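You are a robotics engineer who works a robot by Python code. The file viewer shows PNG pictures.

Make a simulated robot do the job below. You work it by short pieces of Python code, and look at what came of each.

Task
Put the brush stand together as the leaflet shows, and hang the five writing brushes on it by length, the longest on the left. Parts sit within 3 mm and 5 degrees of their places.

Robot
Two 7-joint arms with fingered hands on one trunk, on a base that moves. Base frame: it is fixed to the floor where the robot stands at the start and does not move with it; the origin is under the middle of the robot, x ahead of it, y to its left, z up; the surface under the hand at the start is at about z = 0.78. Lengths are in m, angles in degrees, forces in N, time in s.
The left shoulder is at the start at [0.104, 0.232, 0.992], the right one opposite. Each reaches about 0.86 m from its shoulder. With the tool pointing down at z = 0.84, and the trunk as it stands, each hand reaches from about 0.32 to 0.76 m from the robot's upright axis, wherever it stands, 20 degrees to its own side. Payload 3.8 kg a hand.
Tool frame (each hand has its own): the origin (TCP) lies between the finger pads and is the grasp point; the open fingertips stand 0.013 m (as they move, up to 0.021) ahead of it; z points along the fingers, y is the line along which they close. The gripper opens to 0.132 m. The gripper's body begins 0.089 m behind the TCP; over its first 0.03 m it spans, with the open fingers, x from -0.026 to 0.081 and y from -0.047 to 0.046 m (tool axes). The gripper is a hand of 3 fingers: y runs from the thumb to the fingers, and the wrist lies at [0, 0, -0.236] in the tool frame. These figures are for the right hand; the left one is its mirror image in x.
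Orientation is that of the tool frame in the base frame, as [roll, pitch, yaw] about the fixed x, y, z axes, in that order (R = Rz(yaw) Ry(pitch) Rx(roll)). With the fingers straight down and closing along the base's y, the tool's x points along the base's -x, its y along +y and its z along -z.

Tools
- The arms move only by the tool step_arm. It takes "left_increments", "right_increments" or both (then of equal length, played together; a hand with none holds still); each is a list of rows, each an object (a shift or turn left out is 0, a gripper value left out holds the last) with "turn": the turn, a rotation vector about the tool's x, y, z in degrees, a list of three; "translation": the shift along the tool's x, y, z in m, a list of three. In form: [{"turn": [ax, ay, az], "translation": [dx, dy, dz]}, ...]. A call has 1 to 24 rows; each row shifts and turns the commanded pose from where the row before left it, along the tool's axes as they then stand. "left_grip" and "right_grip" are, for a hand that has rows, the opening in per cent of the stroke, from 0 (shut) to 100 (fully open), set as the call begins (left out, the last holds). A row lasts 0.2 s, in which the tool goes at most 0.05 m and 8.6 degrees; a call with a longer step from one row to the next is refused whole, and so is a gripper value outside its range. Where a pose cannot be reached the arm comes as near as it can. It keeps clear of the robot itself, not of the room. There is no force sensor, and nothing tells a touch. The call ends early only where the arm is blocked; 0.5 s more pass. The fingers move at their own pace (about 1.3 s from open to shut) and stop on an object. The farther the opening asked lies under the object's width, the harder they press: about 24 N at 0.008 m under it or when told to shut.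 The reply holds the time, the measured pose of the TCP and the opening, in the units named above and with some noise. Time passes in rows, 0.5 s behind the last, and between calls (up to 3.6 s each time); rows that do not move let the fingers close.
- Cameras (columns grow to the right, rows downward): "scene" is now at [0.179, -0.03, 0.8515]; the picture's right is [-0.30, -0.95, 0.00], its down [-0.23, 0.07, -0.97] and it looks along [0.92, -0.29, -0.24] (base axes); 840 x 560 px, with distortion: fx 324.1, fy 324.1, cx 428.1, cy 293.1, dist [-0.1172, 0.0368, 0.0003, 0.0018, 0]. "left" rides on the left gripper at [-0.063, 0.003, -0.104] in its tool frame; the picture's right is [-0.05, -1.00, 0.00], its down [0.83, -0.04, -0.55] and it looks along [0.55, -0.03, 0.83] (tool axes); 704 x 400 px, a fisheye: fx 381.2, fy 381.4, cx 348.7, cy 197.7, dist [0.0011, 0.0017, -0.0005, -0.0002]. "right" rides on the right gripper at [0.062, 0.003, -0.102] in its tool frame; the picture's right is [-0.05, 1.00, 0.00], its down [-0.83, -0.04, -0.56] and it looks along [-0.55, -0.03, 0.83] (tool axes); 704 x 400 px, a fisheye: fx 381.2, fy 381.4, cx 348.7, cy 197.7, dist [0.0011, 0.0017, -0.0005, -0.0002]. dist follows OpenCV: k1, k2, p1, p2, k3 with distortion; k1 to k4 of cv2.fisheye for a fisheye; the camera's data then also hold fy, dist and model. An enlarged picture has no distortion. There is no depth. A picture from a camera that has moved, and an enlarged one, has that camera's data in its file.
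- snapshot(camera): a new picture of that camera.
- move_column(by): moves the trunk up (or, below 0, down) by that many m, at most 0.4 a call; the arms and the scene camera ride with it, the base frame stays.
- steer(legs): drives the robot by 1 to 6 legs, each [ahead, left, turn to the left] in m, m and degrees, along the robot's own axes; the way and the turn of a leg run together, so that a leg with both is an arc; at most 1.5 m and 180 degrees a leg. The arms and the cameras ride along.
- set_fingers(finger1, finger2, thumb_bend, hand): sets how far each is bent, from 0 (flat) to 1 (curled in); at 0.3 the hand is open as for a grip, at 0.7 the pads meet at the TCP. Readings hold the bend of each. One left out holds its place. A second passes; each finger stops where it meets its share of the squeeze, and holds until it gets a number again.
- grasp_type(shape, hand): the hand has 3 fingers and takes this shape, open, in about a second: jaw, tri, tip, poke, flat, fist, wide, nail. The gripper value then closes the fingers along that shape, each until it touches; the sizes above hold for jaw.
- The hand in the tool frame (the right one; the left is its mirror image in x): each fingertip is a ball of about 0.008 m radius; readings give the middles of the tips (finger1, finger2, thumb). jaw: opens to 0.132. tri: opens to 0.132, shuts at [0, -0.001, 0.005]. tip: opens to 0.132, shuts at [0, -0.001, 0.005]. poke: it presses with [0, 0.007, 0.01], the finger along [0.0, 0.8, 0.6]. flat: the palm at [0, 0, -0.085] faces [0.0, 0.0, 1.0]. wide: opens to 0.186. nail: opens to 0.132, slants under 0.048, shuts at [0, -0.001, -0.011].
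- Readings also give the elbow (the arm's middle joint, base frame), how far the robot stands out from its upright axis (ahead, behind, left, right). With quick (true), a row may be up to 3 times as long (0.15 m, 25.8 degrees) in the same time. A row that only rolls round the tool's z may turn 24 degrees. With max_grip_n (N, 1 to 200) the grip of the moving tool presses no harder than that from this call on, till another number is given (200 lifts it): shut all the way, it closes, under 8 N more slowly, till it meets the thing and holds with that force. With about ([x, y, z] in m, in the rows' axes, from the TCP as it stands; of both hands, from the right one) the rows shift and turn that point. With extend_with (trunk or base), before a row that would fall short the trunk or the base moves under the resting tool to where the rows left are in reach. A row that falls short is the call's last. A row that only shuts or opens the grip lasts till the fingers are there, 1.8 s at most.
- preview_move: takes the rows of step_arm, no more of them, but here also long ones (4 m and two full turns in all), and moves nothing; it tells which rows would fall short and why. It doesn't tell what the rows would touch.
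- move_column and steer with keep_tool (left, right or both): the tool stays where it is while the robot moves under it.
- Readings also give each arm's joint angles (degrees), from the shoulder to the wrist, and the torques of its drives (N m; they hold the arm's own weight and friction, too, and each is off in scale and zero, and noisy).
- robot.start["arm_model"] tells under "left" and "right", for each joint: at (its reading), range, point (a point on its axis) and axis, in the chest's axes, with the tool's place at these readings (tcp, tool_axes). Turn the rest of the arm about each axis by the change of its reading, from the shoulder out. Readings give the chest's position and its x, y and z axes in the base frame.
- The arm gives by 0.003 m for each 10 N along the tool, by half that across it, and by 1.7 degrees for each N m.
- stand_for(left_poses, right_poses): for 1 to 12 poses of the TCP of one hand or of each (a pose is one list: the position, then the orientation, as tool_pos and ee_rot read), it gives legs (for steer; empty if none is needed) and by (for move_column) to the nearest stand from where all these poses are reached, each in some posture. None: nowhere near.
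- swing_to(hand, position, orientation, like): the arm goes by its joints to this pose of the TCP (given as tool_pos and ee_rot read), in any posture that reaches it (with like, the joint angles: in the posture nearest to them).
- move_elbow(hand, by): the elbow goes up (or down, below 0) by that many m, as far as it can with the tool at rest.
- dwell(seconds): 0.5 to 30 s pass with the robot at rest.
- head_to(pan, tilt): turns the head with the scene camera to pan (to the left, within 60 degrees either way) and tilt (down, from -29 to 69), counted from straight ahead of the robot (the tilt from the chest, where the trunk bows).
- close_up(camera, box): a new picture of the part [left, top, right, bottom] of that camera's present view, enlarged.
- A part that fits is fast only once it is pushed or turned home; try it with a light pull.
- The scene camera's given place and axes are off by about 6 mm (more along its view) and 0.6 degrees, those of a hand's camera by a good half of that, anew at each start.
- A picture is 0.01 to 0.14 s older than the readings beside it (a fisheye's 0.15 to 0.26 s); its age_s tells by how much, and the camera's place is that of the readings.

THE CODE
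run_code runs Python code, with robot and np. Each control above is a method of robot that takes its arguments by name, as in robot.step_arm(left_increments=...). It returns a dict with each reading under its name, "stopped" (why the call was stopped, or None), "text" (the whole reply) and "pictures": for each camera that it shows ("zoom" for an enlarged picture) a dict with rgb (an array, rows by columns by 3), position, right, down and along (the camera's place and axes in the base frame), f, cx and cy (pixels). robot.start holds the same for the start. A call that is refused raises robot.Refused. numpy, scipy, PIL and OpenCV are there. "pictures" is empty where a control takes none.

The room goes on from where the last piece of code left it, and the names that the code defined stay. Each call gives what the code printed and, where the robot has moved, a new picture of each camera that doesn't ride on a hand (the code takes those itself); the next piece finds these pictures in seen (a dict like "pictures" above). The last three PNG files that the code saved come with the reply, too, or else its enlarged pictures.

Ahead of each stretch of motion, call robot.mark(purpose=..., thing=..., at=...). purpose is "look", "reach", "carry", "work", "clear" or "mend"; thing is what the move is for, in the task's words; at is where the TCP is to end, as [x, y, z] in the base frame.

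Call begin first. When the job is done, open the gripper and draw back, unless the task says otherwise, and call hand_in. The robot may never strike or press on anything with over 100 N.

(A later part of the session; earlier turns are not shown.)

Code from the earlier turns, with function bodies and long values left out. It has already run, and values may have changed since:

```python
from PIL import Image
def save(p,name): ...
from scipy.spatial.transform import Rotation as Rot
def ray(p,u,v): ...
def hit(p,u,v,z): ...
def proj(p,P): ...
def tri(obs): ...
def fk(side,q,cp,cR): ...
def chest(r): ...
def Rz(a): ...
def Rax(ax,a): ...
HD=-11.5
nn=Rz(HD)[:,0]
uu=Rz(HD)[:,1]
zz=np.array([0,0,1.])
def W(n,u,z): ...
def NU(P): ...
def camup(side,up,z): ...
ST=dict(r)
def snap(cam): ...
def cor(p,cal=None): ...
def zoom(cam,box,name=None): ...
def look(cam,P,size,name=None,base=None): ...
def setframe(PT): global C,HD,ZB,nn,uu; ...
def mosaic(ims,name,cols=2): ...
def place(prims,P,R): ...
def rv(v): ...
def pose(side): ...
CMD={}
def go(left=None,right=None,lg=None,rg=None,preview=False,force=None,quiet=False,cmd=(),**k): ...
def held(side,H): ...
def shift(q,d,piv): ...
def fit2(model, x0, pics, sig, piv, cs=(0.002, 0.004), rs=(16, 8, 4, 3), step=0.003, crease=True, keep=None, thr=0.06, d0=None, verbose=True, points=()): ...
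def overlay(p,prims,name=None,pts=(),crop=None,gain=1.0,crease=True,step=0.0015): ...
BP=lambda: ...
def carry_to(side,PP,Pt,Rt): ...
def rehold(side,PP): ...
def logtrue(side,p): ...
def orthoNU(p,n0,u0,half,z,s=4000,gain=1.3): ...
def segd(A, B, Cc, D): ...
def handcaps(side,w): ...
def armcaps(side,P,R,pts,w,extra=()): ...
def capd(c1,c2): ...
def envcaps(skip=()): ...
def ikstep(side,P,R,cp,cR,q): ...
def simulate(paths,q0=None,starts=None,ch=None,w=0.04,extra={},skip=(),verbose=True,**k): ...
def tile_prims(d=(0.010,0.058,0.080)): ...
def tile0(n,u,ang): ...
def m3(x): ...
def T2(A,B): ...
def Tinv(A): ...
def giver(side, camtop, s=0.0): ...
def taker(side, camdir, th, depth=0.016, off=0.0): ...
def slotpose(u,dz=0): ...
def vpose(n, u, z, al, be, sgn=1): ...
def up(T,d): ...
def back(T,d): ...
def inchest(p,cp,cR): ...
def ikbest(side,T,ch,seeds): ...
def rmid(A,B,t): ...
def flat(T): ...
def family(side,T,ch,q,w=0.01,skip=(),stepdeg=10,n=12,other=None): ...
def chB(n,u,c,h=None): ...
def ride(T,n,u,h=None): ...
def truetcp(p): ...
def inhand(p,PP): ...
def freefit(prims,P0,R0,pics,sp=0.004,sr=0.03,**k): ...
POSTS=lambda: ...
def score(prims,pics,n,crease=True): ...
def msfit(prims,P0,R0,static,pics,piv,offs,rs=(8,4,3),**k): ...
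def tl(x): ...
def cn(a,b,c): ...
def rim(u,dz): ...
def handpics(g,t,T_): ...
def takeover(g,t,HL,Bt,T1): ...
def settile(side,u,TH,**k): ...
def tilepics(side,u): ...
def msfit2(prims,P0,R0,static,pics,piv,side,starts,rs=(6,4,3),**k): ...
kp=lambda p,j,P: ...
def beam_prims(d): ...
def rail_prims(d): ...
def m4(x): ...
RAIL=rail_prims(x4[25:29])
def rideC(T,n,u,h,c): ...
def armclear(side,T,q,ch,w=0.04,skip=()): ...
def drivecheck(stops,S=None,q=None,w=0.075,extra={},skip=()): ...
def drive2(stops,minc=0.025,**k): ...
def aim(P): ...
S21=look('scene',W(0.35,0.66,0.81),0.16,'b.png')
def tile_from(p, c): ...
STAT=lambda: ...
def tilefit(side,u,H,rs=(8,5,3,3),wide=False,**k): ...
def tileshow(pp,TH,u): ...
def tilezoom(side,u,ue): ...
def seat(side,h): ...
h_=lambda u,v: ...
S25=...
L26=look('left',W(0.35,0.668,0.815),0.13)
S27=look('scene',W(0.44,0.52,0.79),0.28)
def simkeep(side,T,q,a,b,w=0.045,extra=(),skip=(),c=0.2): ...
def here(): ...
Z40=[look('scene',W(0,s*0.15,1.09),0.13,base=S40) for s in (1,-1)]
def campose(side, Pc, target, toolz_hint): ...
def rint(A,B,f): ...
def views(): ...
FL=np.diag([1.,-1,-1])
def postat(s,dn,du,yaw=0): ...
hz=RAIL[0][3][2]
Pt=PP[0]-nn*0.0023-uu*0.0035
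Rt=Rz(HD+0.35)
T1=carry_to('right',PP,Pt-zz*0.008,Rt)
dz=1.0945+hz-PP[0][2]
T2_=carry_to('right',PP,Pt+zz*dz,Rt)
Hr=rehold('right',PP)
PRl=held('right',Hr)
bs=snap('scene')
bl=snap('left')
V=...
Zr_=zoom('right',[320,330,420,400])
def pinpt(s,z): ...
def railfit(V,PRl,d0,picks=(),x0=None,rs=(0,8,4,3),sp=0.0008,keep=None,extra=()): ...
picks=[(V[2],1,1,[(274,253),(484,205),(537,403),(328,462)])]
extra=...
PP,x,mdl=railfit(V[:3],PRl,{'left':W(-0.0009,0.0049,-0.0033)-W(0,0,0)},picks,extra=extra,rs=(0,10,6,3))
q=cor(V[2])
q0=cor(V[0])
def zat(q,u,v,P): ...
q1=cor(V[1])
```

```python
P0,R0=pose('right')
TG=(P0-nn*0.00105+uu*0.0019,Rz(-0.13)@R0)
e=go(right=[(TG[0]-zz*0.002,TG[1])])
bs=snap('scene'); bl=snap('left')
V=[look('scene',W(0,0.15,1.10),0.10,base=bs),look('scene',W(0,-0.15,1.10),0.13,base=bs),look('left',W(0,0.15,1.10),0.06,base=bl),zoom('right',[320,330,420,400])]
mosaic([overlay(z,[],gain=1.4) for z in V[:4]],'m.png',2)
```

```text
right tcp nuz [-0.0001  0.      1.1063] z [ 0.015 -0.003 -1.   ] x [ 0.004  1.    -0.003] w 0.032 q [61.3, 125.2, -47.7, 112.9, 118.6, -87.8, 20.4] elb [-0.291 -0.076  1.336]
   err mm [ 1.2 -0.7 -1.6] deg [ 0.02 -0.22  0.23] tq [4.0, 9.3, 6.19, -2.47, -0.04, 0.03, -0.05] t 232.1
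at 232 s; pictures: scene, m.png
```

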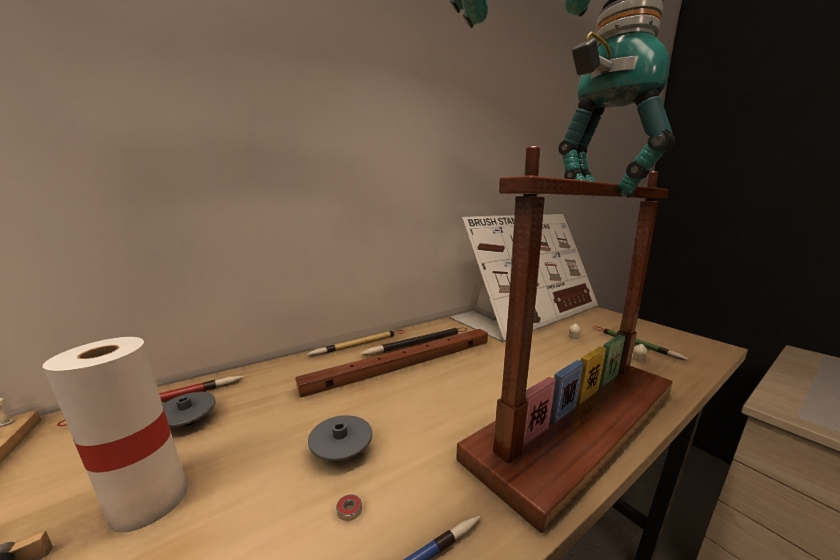

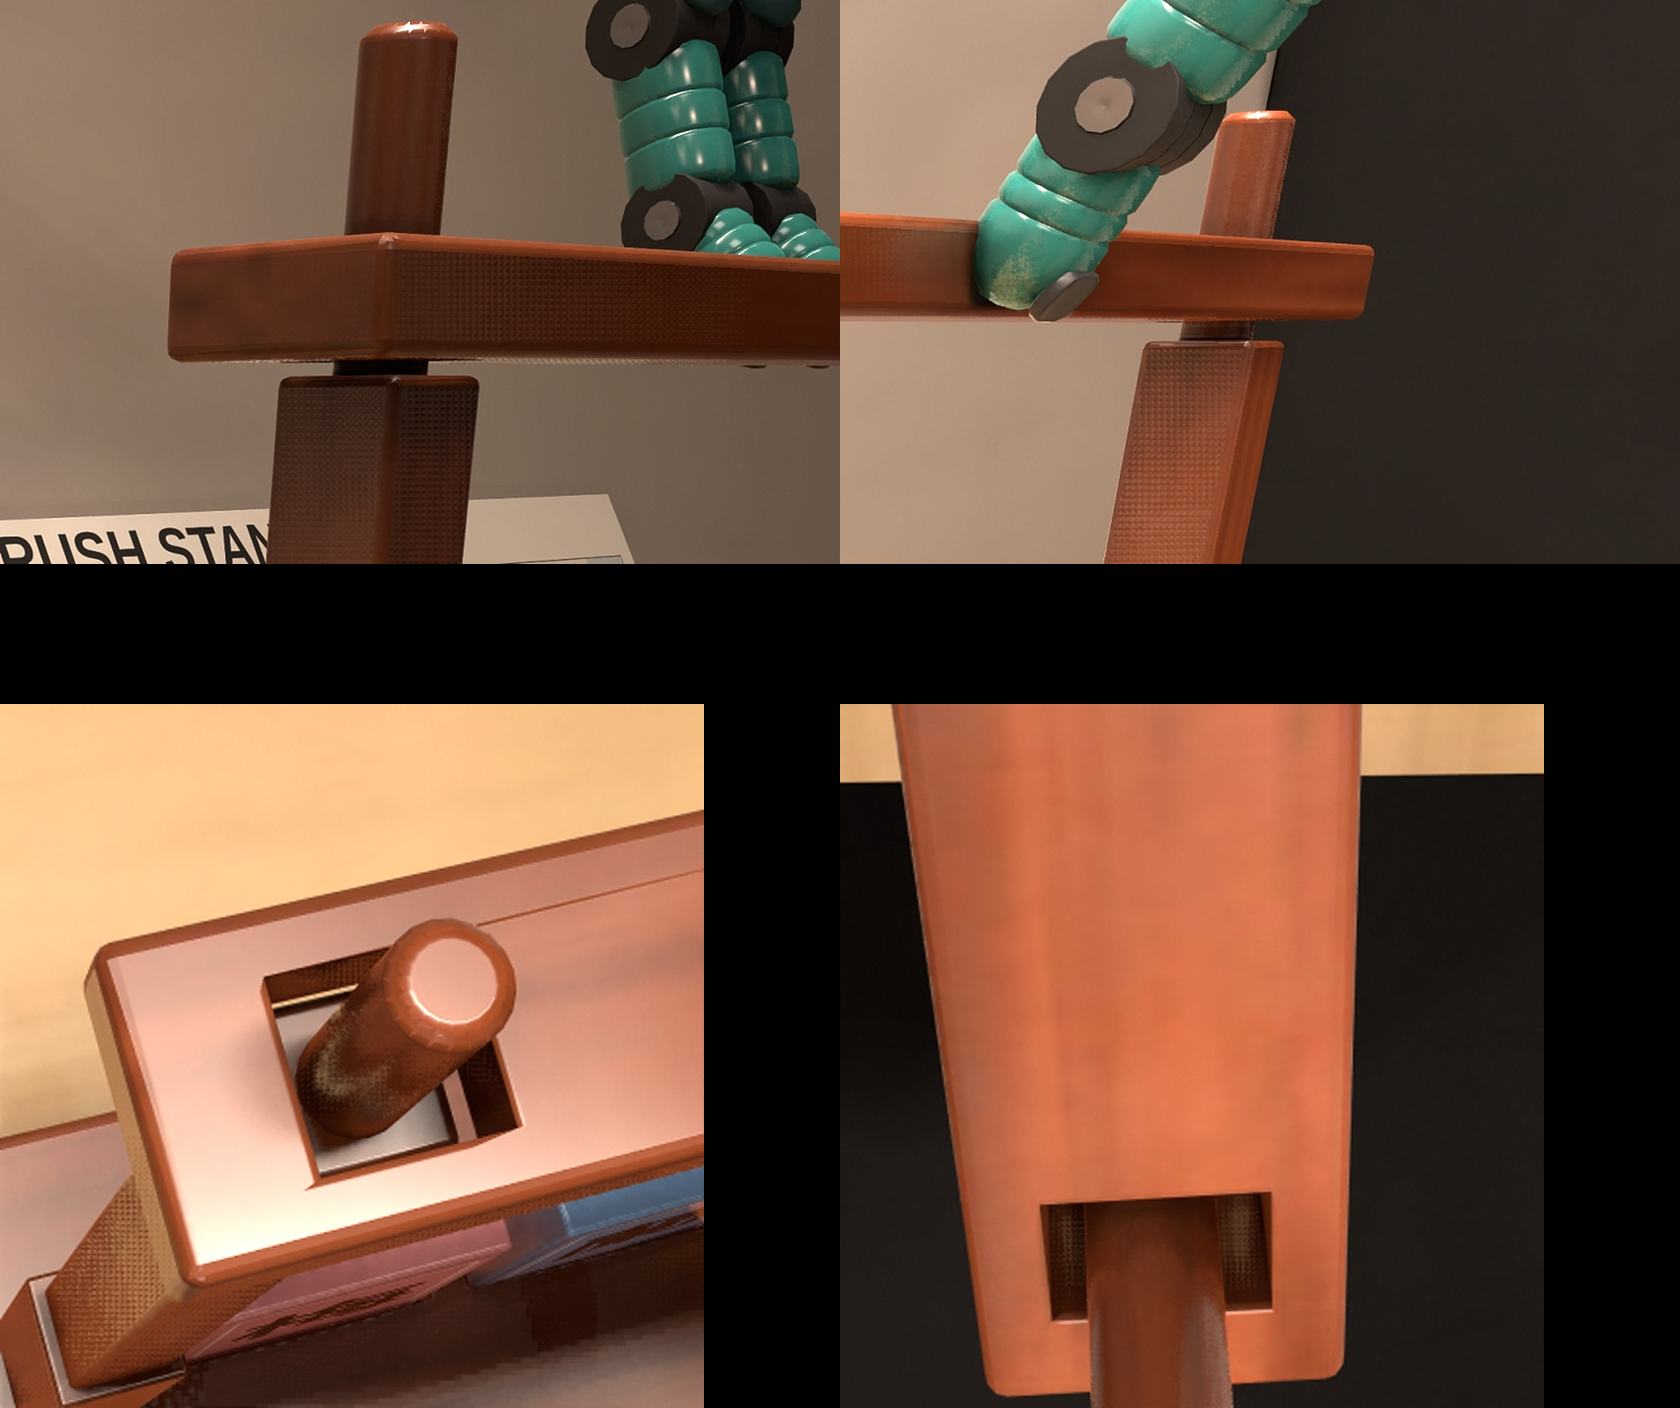

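```python
P0,R0=CMD['right']
e=go(right=[(P0-zz*0.009+uu*0.0001,Rz(-0.1)@R0)],cmd=True,v=0.004)
bs=snap('scene'); bl=snap('left')
V=[look('scene',W(0,0.15,1.10),0.10,base=bs),look('scene',W(0,-0.15,1.10),0.13,base=bs),look('left',W(0,0.15,1.10),0.06,base=bl),zoom('right',[320,330,420,400])]
mosaic([overlay(z,[],gain=1.4) for z in V[:4]],'m.png',2)
```

```text
right tcp nuz [-0.0003  0.0001  1.0973] z [ 0.013 -0.002 -1.   ] x [ 0.004  1.    -0.002] w 0.0308 q [60.7, 125.3, -48.8, 113.6, 118.2, -86.1, 20.5] elb [-0.291 -0.076  1.336]
   err mm [ 1.  -0.7 -1.7] deg [ 0.06 -0.09  0.33] tq [3.73, 9.04, 6.21, -2.21, -0.07, 0.04, -0.1] t 233.2
at 233 s; pictures: scene, m.png
```

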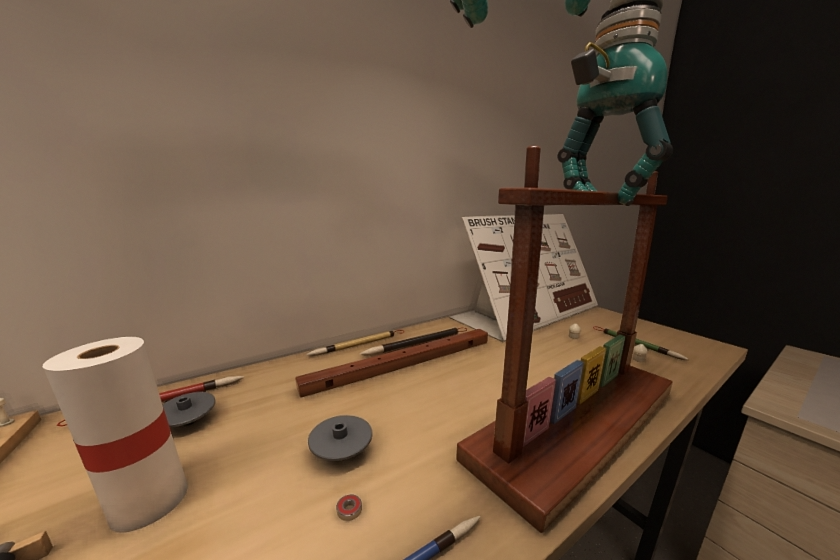

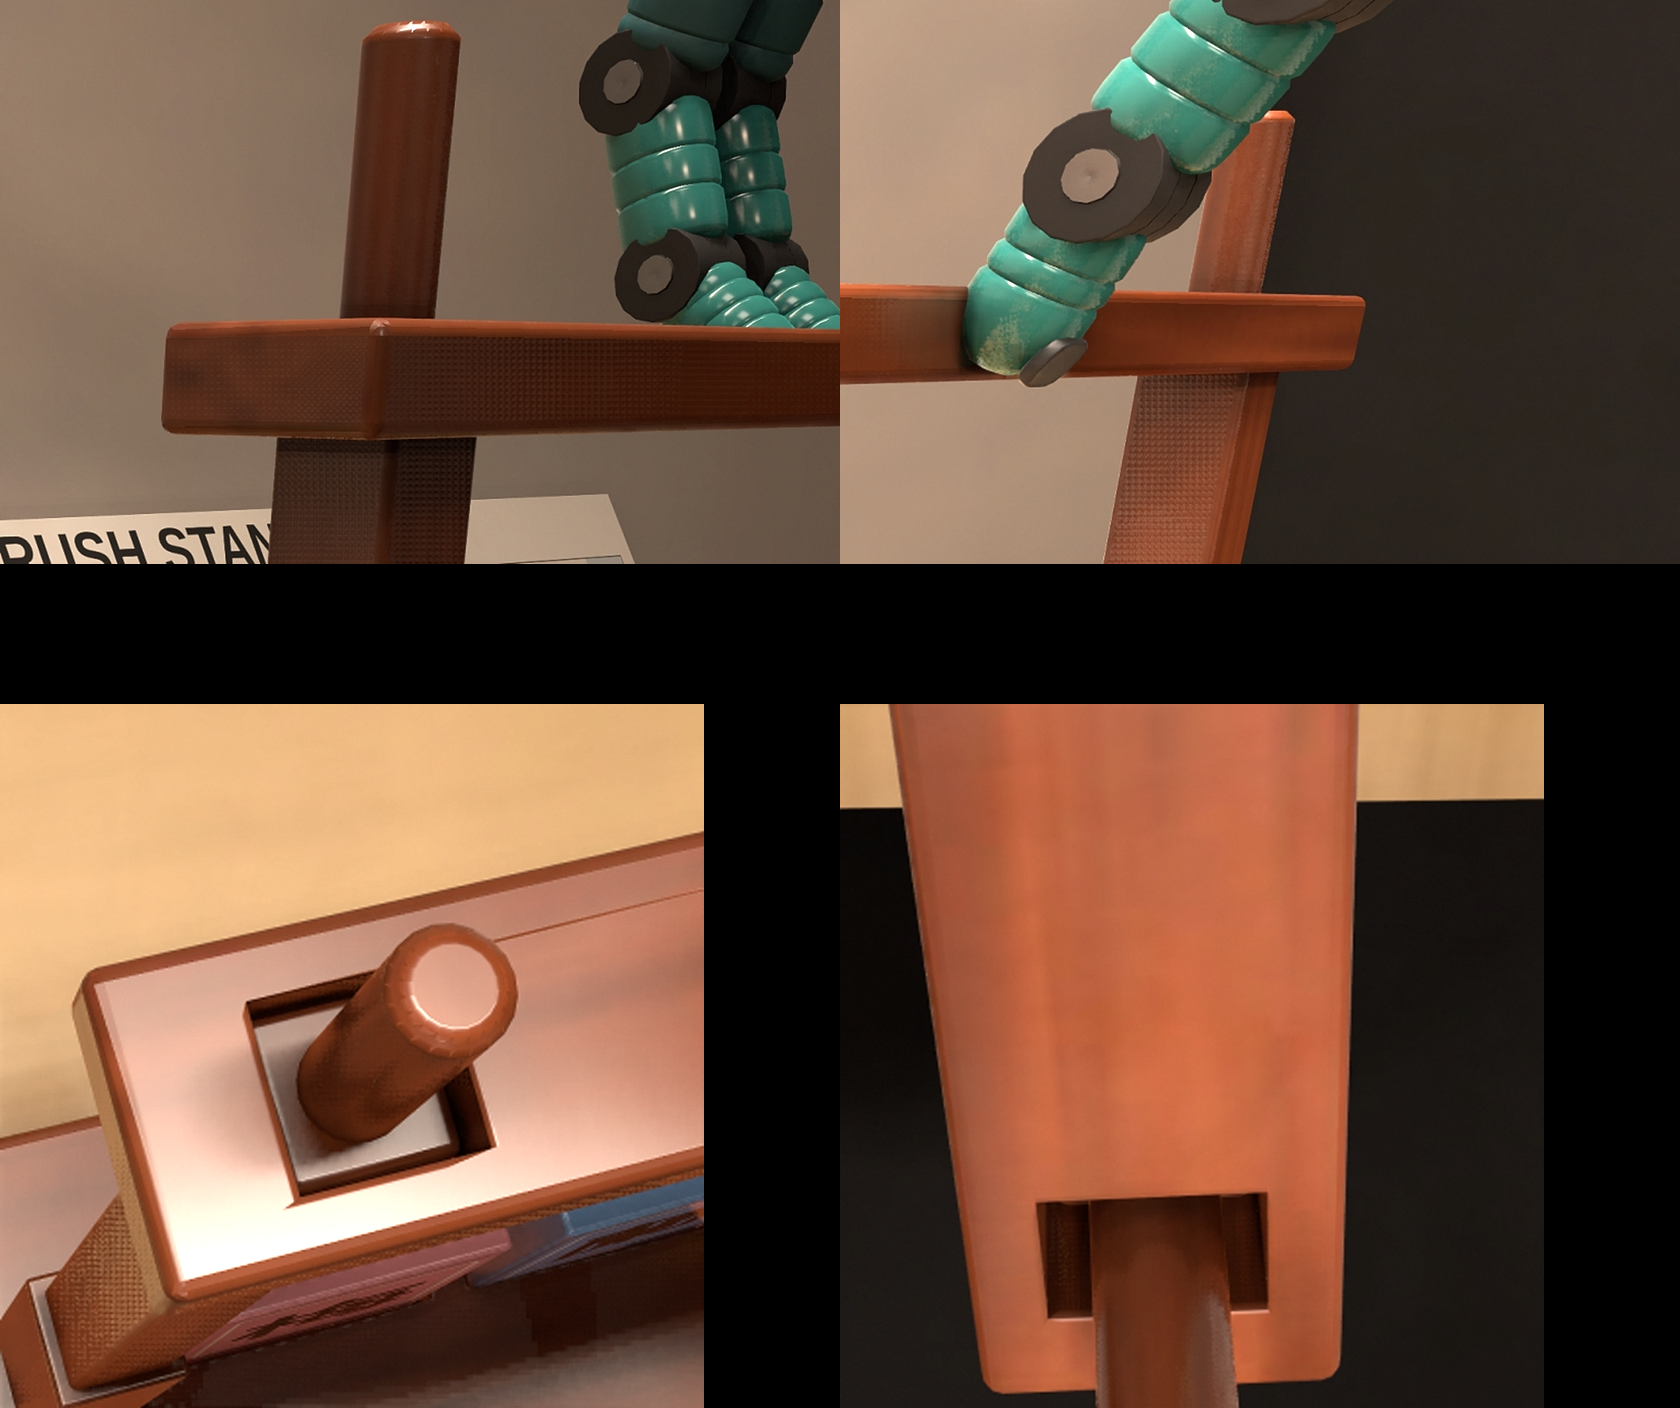

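```python
P0,R0=CMD['right']
R1=Rax(nn,0.3)@R0
path=[(P0-zz*0.03+nn*0.0005,R1),(P0-zz*0.183+nn*0.0005,R1)]
s=simulate({'right':path},w={'left':0.075,'right':0.032},skip=('tiles','tiles2'))
e=go(right=path,cmd=True,v=0.016)
bs=snap('scene'); bl=snap('left')
V=[look('scene',W(0,0.15,0.90),0.12,base=bs),look('scene',W(0,-0.15,0.90),0.15,base=bs),look('left',W(0,0.15,1.0),0.12,base=bl),zoom('right',[320,330,420,400])]
mosaic([overlay(z,POSTS() if i<2 else [],gain=1.4) for i,z in enumerate(V[:4])],'m.png',2)
```

```text
n 6 ikerr 0.0 env (np.float64(0.05), 'right', 'cam', 'postL', 2) self (np.float64(0.069), 'thtip', 'cam', 0) margin {'right': (22, 2)} {'right': ([49.0, 116.0, -66.0, 120.0, 101.0, -58.0, 28.0], [-0.25, -0.09, 1.3])}
right tcp nuz [ 0.001  -0.0006  0.9151] z [ 0.019  0.002 -1.   ] x [0.006 1.    0.003] w 0.0308 q [47.4, 116.1, -64.2, 119.8, 101.1, -57.8, 27.0] elb [-0.246 -0.091  1.299]
   err mm [ 1.9 -1.4 -0.9] deg [ 0.02 -0.42  0.2 ] tq [4.93, 11.68, 6.05, -0.96, -0.09, 0.1, -0.05] t 236.1
at 236 s; pictures: scene, m.png
```

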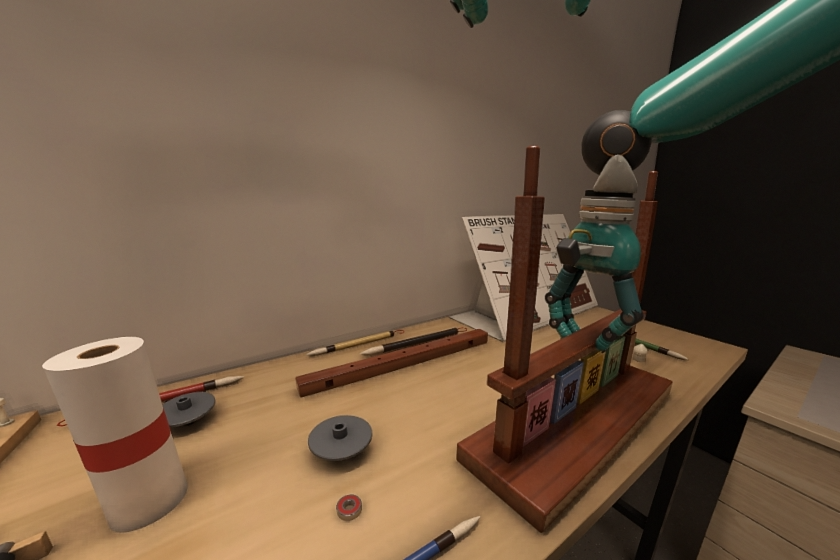

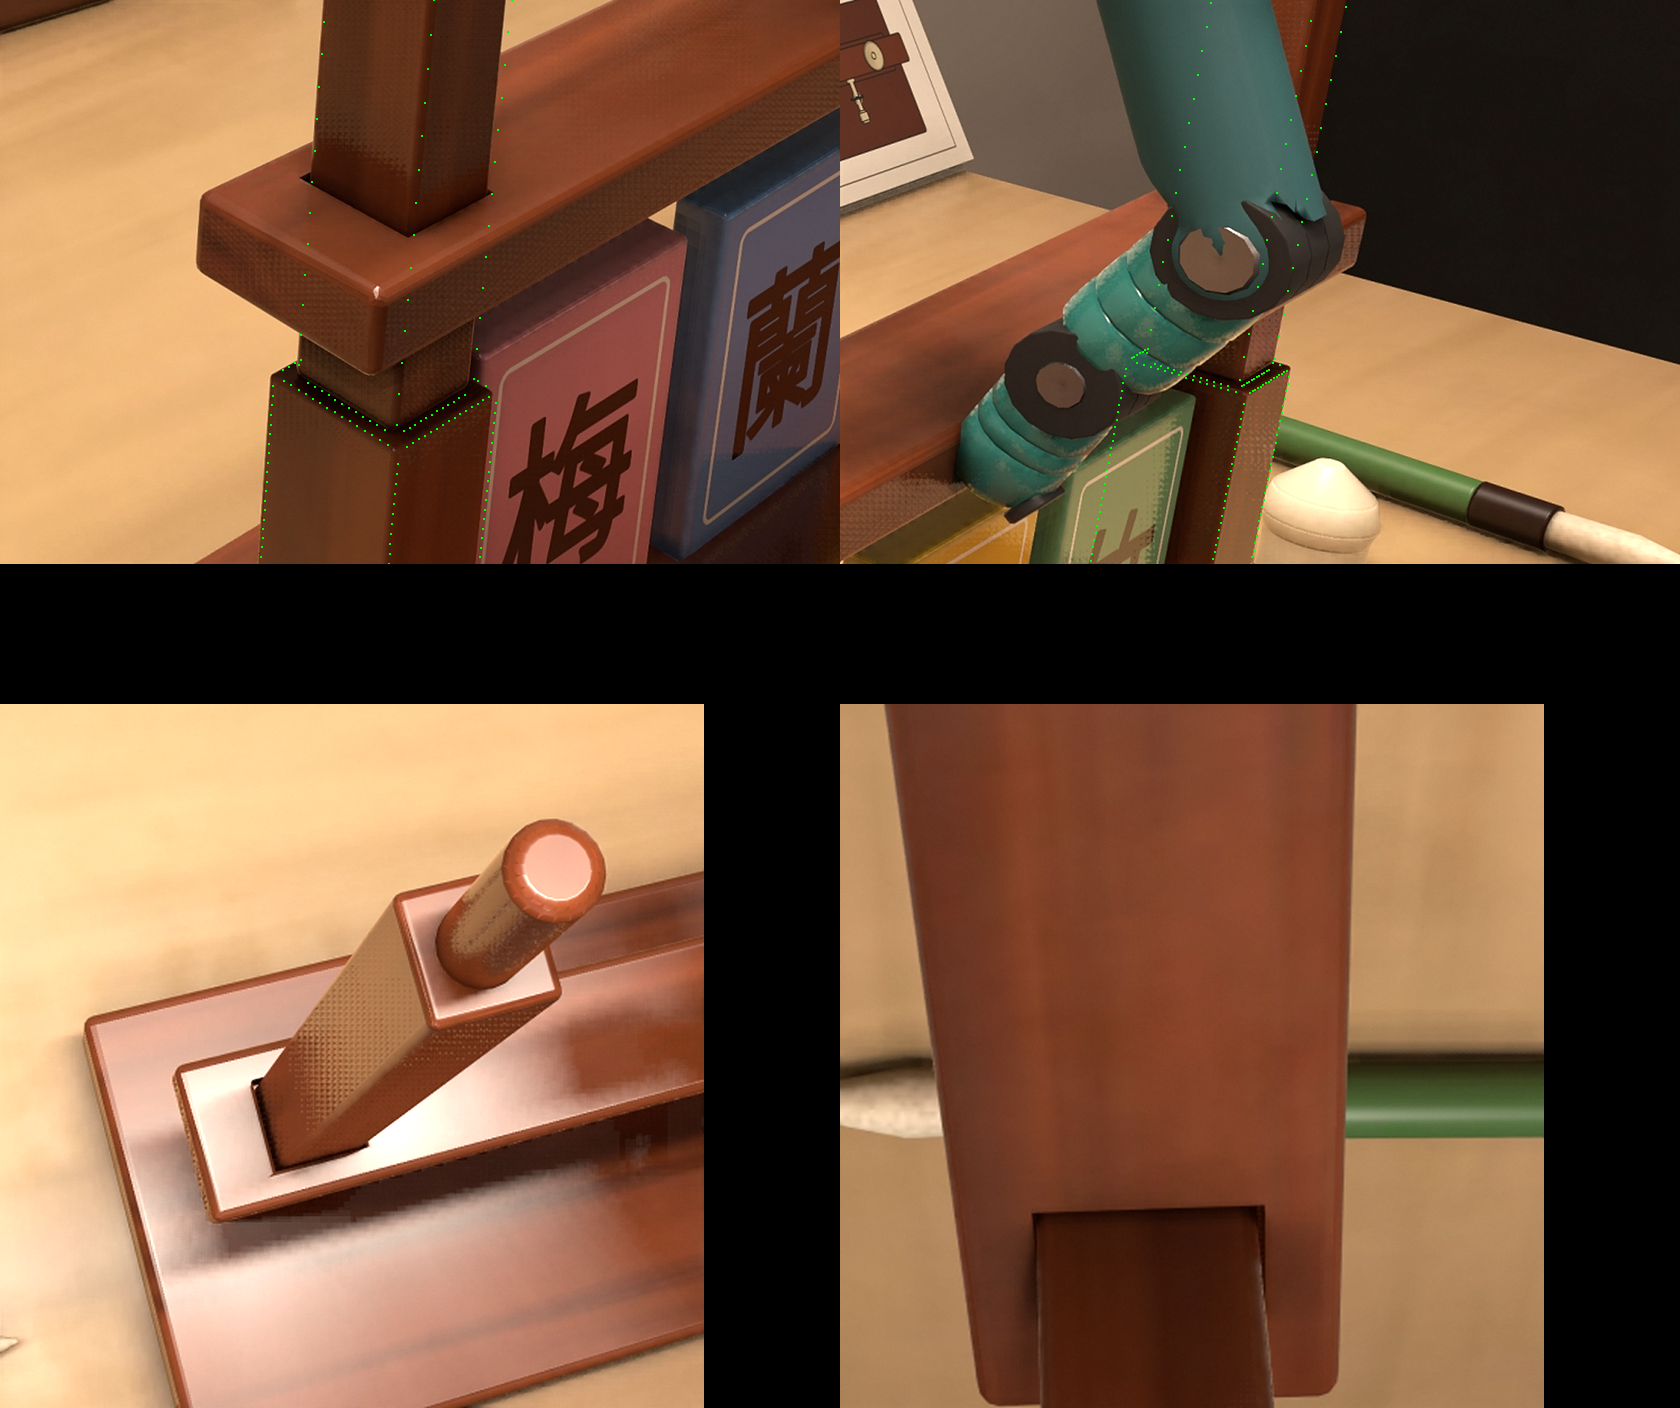

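```python
P0,R0=CMD['right']
e=go(right=[(P0-zz*0.0215,R0)],cmd=True,v=0.008)
bs=snap('scene')
V=[look('scene',W(0,0.15,0.885),0.10,base=bs),look('scene',W(0,-0.15,0.885),0.12,base=bs)]
RLs=(W(0,0,0.880+0.007),Rz(HD))
mosaic([overlay(z,place(RAIL,*RLs),gain=1.6) for i,z in enumerate(V)],'m.png',2)
```

```text
right tcp nuz [-0.0002 -0.0005  0.8947] z [ 0.018  0.005 -1.   ] x [0.005 1.    0.005] w 0.0311 q [45.8, 113.9, -65.2, 119.1, 98.4, -55.7, 28.4] elb [-0.237 -0.093  1.29 ]
   err mm [ 0.7 -1.4  0.3] deg [ 0.18 -0.38  0.26] tq [4.48, 10.27, 5.34, -0.85, -0.21, 0.37, -0.02] t 237.1
at 237 s; pictures: scene, m.png
```

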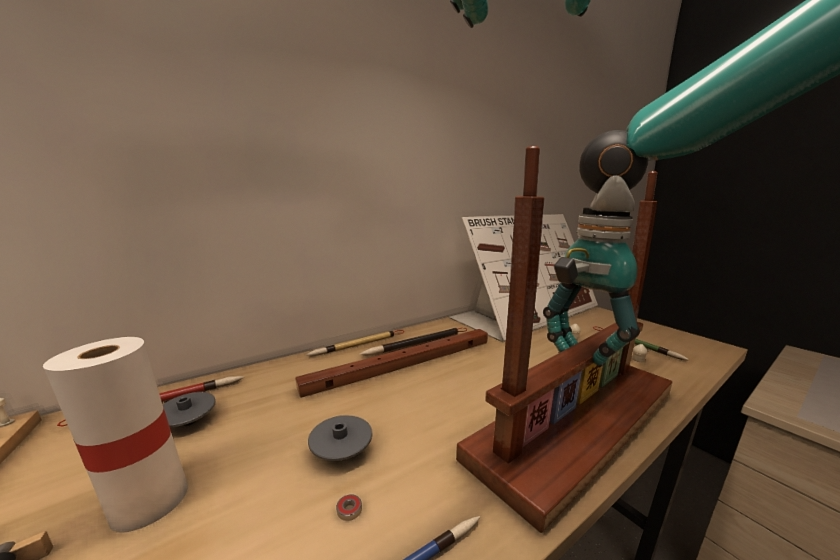

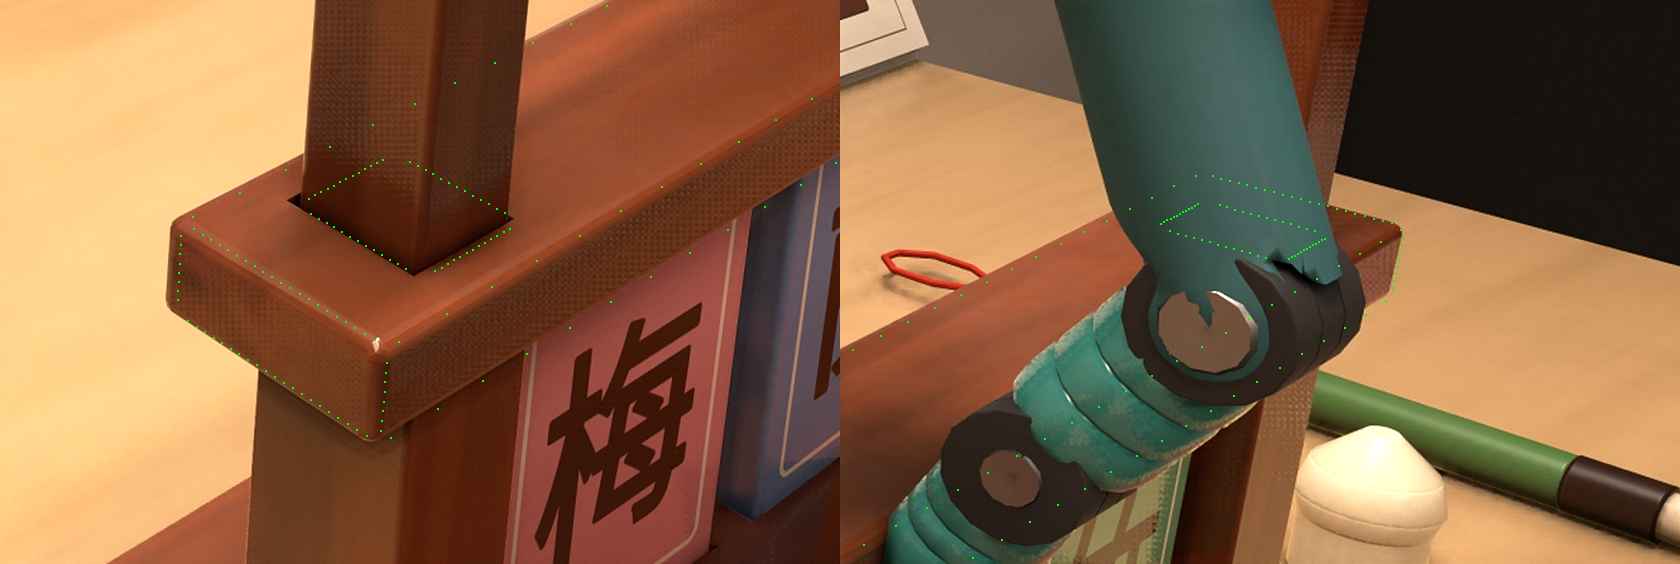

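```python
L45=snap('left'); S45=snap('scene')
ZB45={}
for nm,P,sz in [('blk_tip',W(0.366,0.13,0.787),0.12),('blk_loop',W(0.35,-0.07,0.787),0.12),('yel_tip',W(0.429,0.22,0.787),0.12),('yel_loop',W(0.42,0.05,0.787),0.12),('red',W(0.44,0.51,0.787),0.3),('blue',W(-0.026,0.28,0.787),0.16)]:
    try: ZB45[nm]=look('left',P,sz,base=L45)
    except Exception as e: print(nm,e)
mosaic([overlay(z,[],gain=1.0).resize((560,int(560*z['rgb'].shape[0]/z['rgb'].shape[1]))) for z in ZB45.values()],'m.png',3)
for k in ['S25','S21','L26','S1a','S0a','S27']:
    p=globals()[k]; print(k,p['rgb'].shape,NU(p['position']),p.get('f'))
save(L45,'l.png')
```

```text
S25 (564, 840, 3) [-0.1675  0.5014  1.0036] 2519.3
S21 (564, 840, 3) [-0.1508  0.2921  1.0031] 3141.7
L26 (704, 704, 3) [0.3822 0.5622 0.9405] 610.1
S1a (564, 840, 3) [-0.1046  0.0954  1.0367] 1001.3
S0a (564, 840, 3) [-0.1157  0.063   0.8515] 1080.6
S27 (564, 840, 3) [-0.1674  0.5013  1.0053] 1915.6
at 237 s; pictures: m.png, l.png
```

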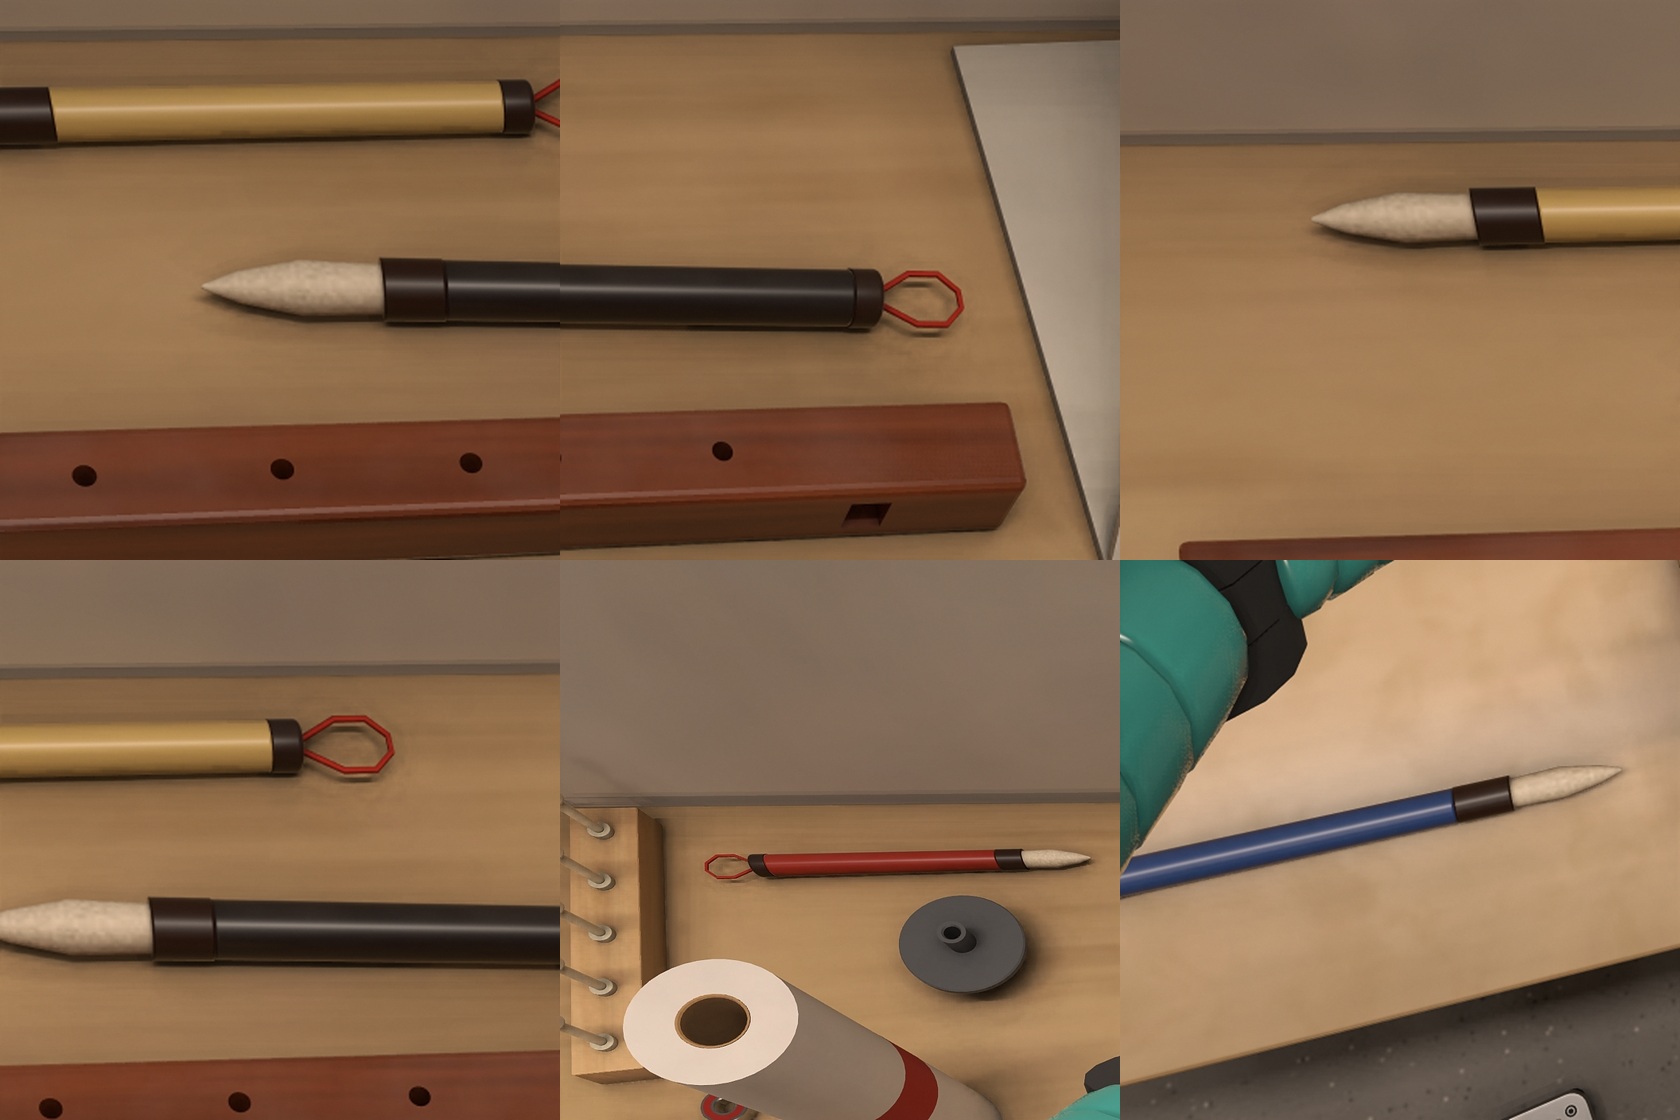

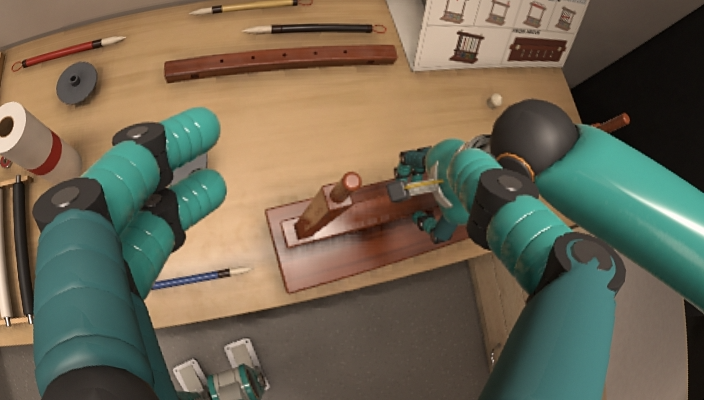

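```python
def hitm(nm,u,v,z,sc=704/560):
    p=ZB45[nm]; s=p['rgb'].shape[1]/560; return NU(hit(cor(p),u*s,v*s,z))
print('black tip',hitm('blk_tip',201,288,0.788),'butt',hitm('blk_loop',882-560,297,0.788),'loop end',hitm('blk_loop',963-560,300,0.788),'w',hitm('blk_loop',925-560,271,0.788),hitm('blk_loop',930-560,327,0.788))
print('yellow tip',hitm('yel_tip',1311-1120,219,0.787),'butt',hitm('yel_loop',302,745-560,0.787),'loop end',hitm('yel_loop',394,745-560,0.787),'w',hitm('yel_loop',350,716-560,0.787),hitm('yel_loop',355,773-560,0.787))
print('red tip',hitm('red',1091-560,858-560,0.787),'butt',hitm('red',750-560,865-560,0.787),'loop end',hitm('red',705-560,866-560,0.787))
print('blue tip',hitm('blue',1623-1120,770-560,0.786))
print('collars',[hitm('red',600-560,y-560,0.798) for y in (829,881,933,986,1042)])
Zpg=zoom('left',[0,30,40,130]) if False else None
mosaic([overlay(S25,[]),overlay(S21,[]),overlay(L26,[]),overlay(S27,[])],'m.png',2)
```

```text
black tip [0.3662 0.1555 0.788 ] butt [ 0.338  -0.0818  0.788 ] loop end [ 0.334  -0.1089  0.788 ] w [ 0.3455 -0.0991  0.788 ] [ 0.3259 -0.0947  0.788 ]
yellow tip [0.4299 0.2449 0.787 ] butt [0.4182 0.0438 0.787 ] loop end [0.4159 0.0151 0.787 ] w [0.427  0.0263 0.787 ] [0.4072 0.0299 0.787 ]
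red tip [0.4082 0.364  0.787 ] butt [0.4236 0.5853 0.787 ] loop end [0.4253 0.611  0.787 ]
blue tip [-0.028  0.217  0.786]
collars [array([0.4508, 0.6575, 0.798 ]), array([0.41  , 0.6598, 0.798 ]), array([0.3703, 0.662 , 0.798 ]), array([0.3308, 0.6641, 0.798 ]), array([0.2903, 0.6664, 0.798 ])]
at 237 s; pictures: m.png
```

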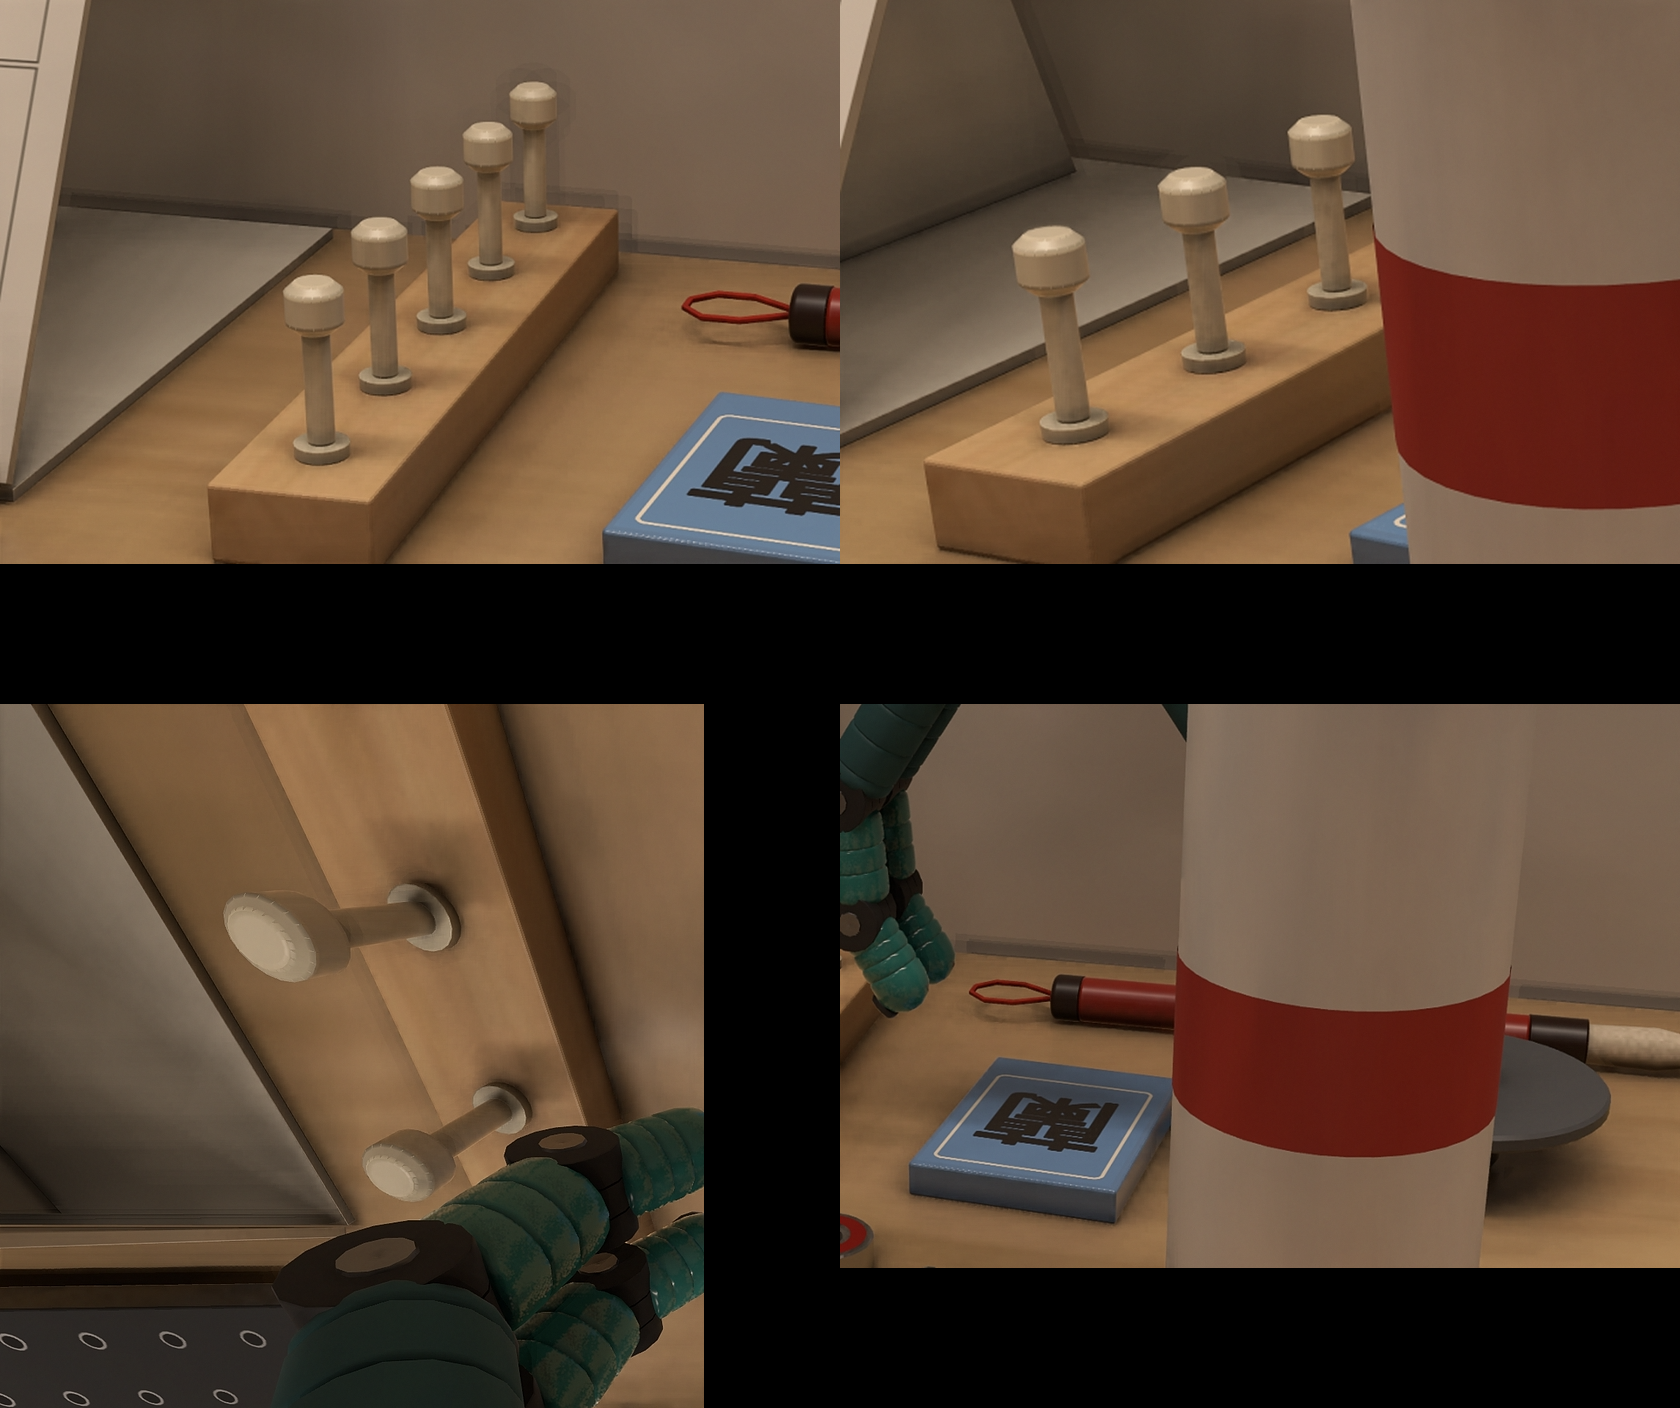

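```python
a,b,c=cor(S25),cor(S21),cor(L26)
for nm,o in [('h1',[(a,313,282),(b,208,234)]),('c1',[(a,321,444),(b,233,421)]),('h2',[(a,378,224),(b,352,175),(c,263,232)]),('c2',[(a,385,376),(b,373,351),(c,420,214)]),('h3',[(a,436,173),(b,479,121)])]:
    X,r_=tri(o); print(nm,NU(X),r_)
X,_=tri([(a,313,282),(b,208,234)]); d=np.linalg.norm(X-a['position'])/2519.3*1e3
print('mm/px',d,'head',(344-284)*d,'neck',(332-305)*d,'collar',(351-293)*d)
for v in (282,292,325,444,452): print(v,zat(a,315,v,X))
print(robot.start['arm_model']['left'] if False else '')
cp,cR=chest(ST); print(NU(fk('left',ST['left_joint angles'],cp,cR)[2][1]),NU(fk('right',ST['right_joint angles'],cp,cR)[2][1]),here())
for c_ in (0,0.05,0.1,0.15,0.2):
    ch=chB(0,0,c_,HD); pts=fk('left',ST['left_joint angles'],*ch)[2]; print(c_,NU(pts[1]),np.linalg.norm(pts[3]-pts[1]).round(3),np.linalg.norm(pts[5]-pts[3]).round(3))
print(robot.start.get('text','')[:1500])
```

```text
h1 [0.2917 0.6656 0.8371] [0.0002 0.0002]
c1 [0.2912 0.6656 0.801 ] [0.0002 0.0002]
h2 [0.3686 0.6798 0.8224] [0.0041 0.0101 0.0076]
c2 [0.3679 0.6788 0.7845] [0.0033 0.0107 0.0083]
h3 [0.3719 0.6621 0.837 ] [0. 0.]
mm/px 0.20855515703691097 head 12.513309422214657 neck 5.630989239996596 collar 12.096199108140835
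282 [0.2918 0.6652 0.8372]
292 [0.2918 0.6653 0.8351]
325 [0.2917 0.6656 0.8278]
444 [0.2912 0.6669 0.8011]
452 [0.2912 0.667  0.7992]

[-0.3658  0.6738  1.2078] [-0.2995  0.205   1.1798] (np.float64(-0.3581240683016315), np.float64(0.4426411766816113), -2.6)
0 [0.1037 0.2324 0.9885] 0.324 0.299
0.05 [0.0855 0.2324 1.0432] 0.324 0.299
0.1 [0.0668 0.2324 1.0978] 0.324 0.299
0.15 [0.0476 0.2324 1.1521] 0.324 0.299
0.2 [0.0278 0.2324 1.2061] 0.324 0.299
clock: 0.0
left_tool_pos: [0.4626, 0.223, 1.0453]
left_ee_rot: [179.9, 0.0, -179.9]
left_gripper_width: 0.1319
left_shape: jaw
left_bend: [0.3, 0.3, 0.3]
left_fingertips: [[-0.0119, 0.0738, 0.0045], [0.0123, 0.0737, 0.0051], [0.0002, -0.0751, 0.0037]]
left_joint angles: [150.6, 77.2, -74.2, 95.4, -59.3, 115.2, -30.8]
left_joint torques: [11.22, -0.56, 4.97, -2.18, 0.01, -0.01, 0.0]
left_elbow: [0.3078, 0.4332, 1.1424]
right_tool_pos: [0.2905, -0.0935, 1.1032]
right_ee_rot: [180.0, -0.1, -180.0]
right_gripper_width: 0.1319
right_shape: jaw
right_bend: [0.3, 0.3, 0.3]
right_fingertips: [[0.0118, 0.0743, 0.0053], [-0.0119, 0.0748, 0.005], [-0.0007, -0.0746, 0.0044]]
right_joint angles: [158.4, 59.7, -54.3, 107.2, 142.2, -115.2, 12.9]
right_joint torques: [9.18, 0.73, 4.05, -3.29, -0.05, 0.0, -0.07]
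right_elbow: [0.3318, -0.3535, 1.1884]
trunk travel left (down, up): [-0.275, 0.207]
robot x, y, heading: [0.0017, 0.0004, 0.1]
stands out: [0.551, 0.294, 0.504, 0.422]
chest position: [0.0585, 0.0, 0.979]
chest axes: [[0.8296, 0.0, -0.5584], [0.0, 1.0, 0.0], [0.5584, 0.0, 0.8296]]
head pan, tilt: [-17.6, 14.1]
at 237 s; pictures: none, as the robot has not moved
```

```python
PEGS=[W(0.2915+0.0400*i,0.6656-0.00185*i,0.8372) for i in range(5)]
HOLES=[0.104,0.052,0,-0.052,-0.104]
def p6(T): return list(map(float,T[0]))+list(map(float,Rot.from_matrix(T[1]).as_euler('xyz',degrees=True)))
picks_=[(PEGS[i],camup('left',-uu,-zz)) for i in (0,4)]
ins_=[(W(nn_,u,1.104),camup('left',zz,nn)) for u in (0.104,-0.104) for nn_ in (-0.049,-0.075)]
r=robot.stand_for(left_poses=[p6(T) for T in picks_+ins_]); print(r['text'])
r=robot.stand_for(left_poses=[p6(T) for T in picks_]); print(r['text'])
r=robot.stand_for(left_poses=[p6(T) for T in ins_]); print(r['text'])
save(np.array(Image.new('RGB',(8,8))) if False else Z40[0],'x.png') if False else None
```

```text
solution.py:74: UserWarning: Gimbal lock detected. Setting third angle to zero since it is not possible to uniquely determine all angles.
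legs: [[0.075, -0.075, 0.0], [0.0, 0.0, -90.0]]
by: -0.1
legs: [[0.225, 0.0, 0.0], [0.0, 0.0, -15.0]]
by: -0.1
legs: [[-0.225, -0.3, 0.0]]
by: -0.1
at 237 s; pictures: scene
```

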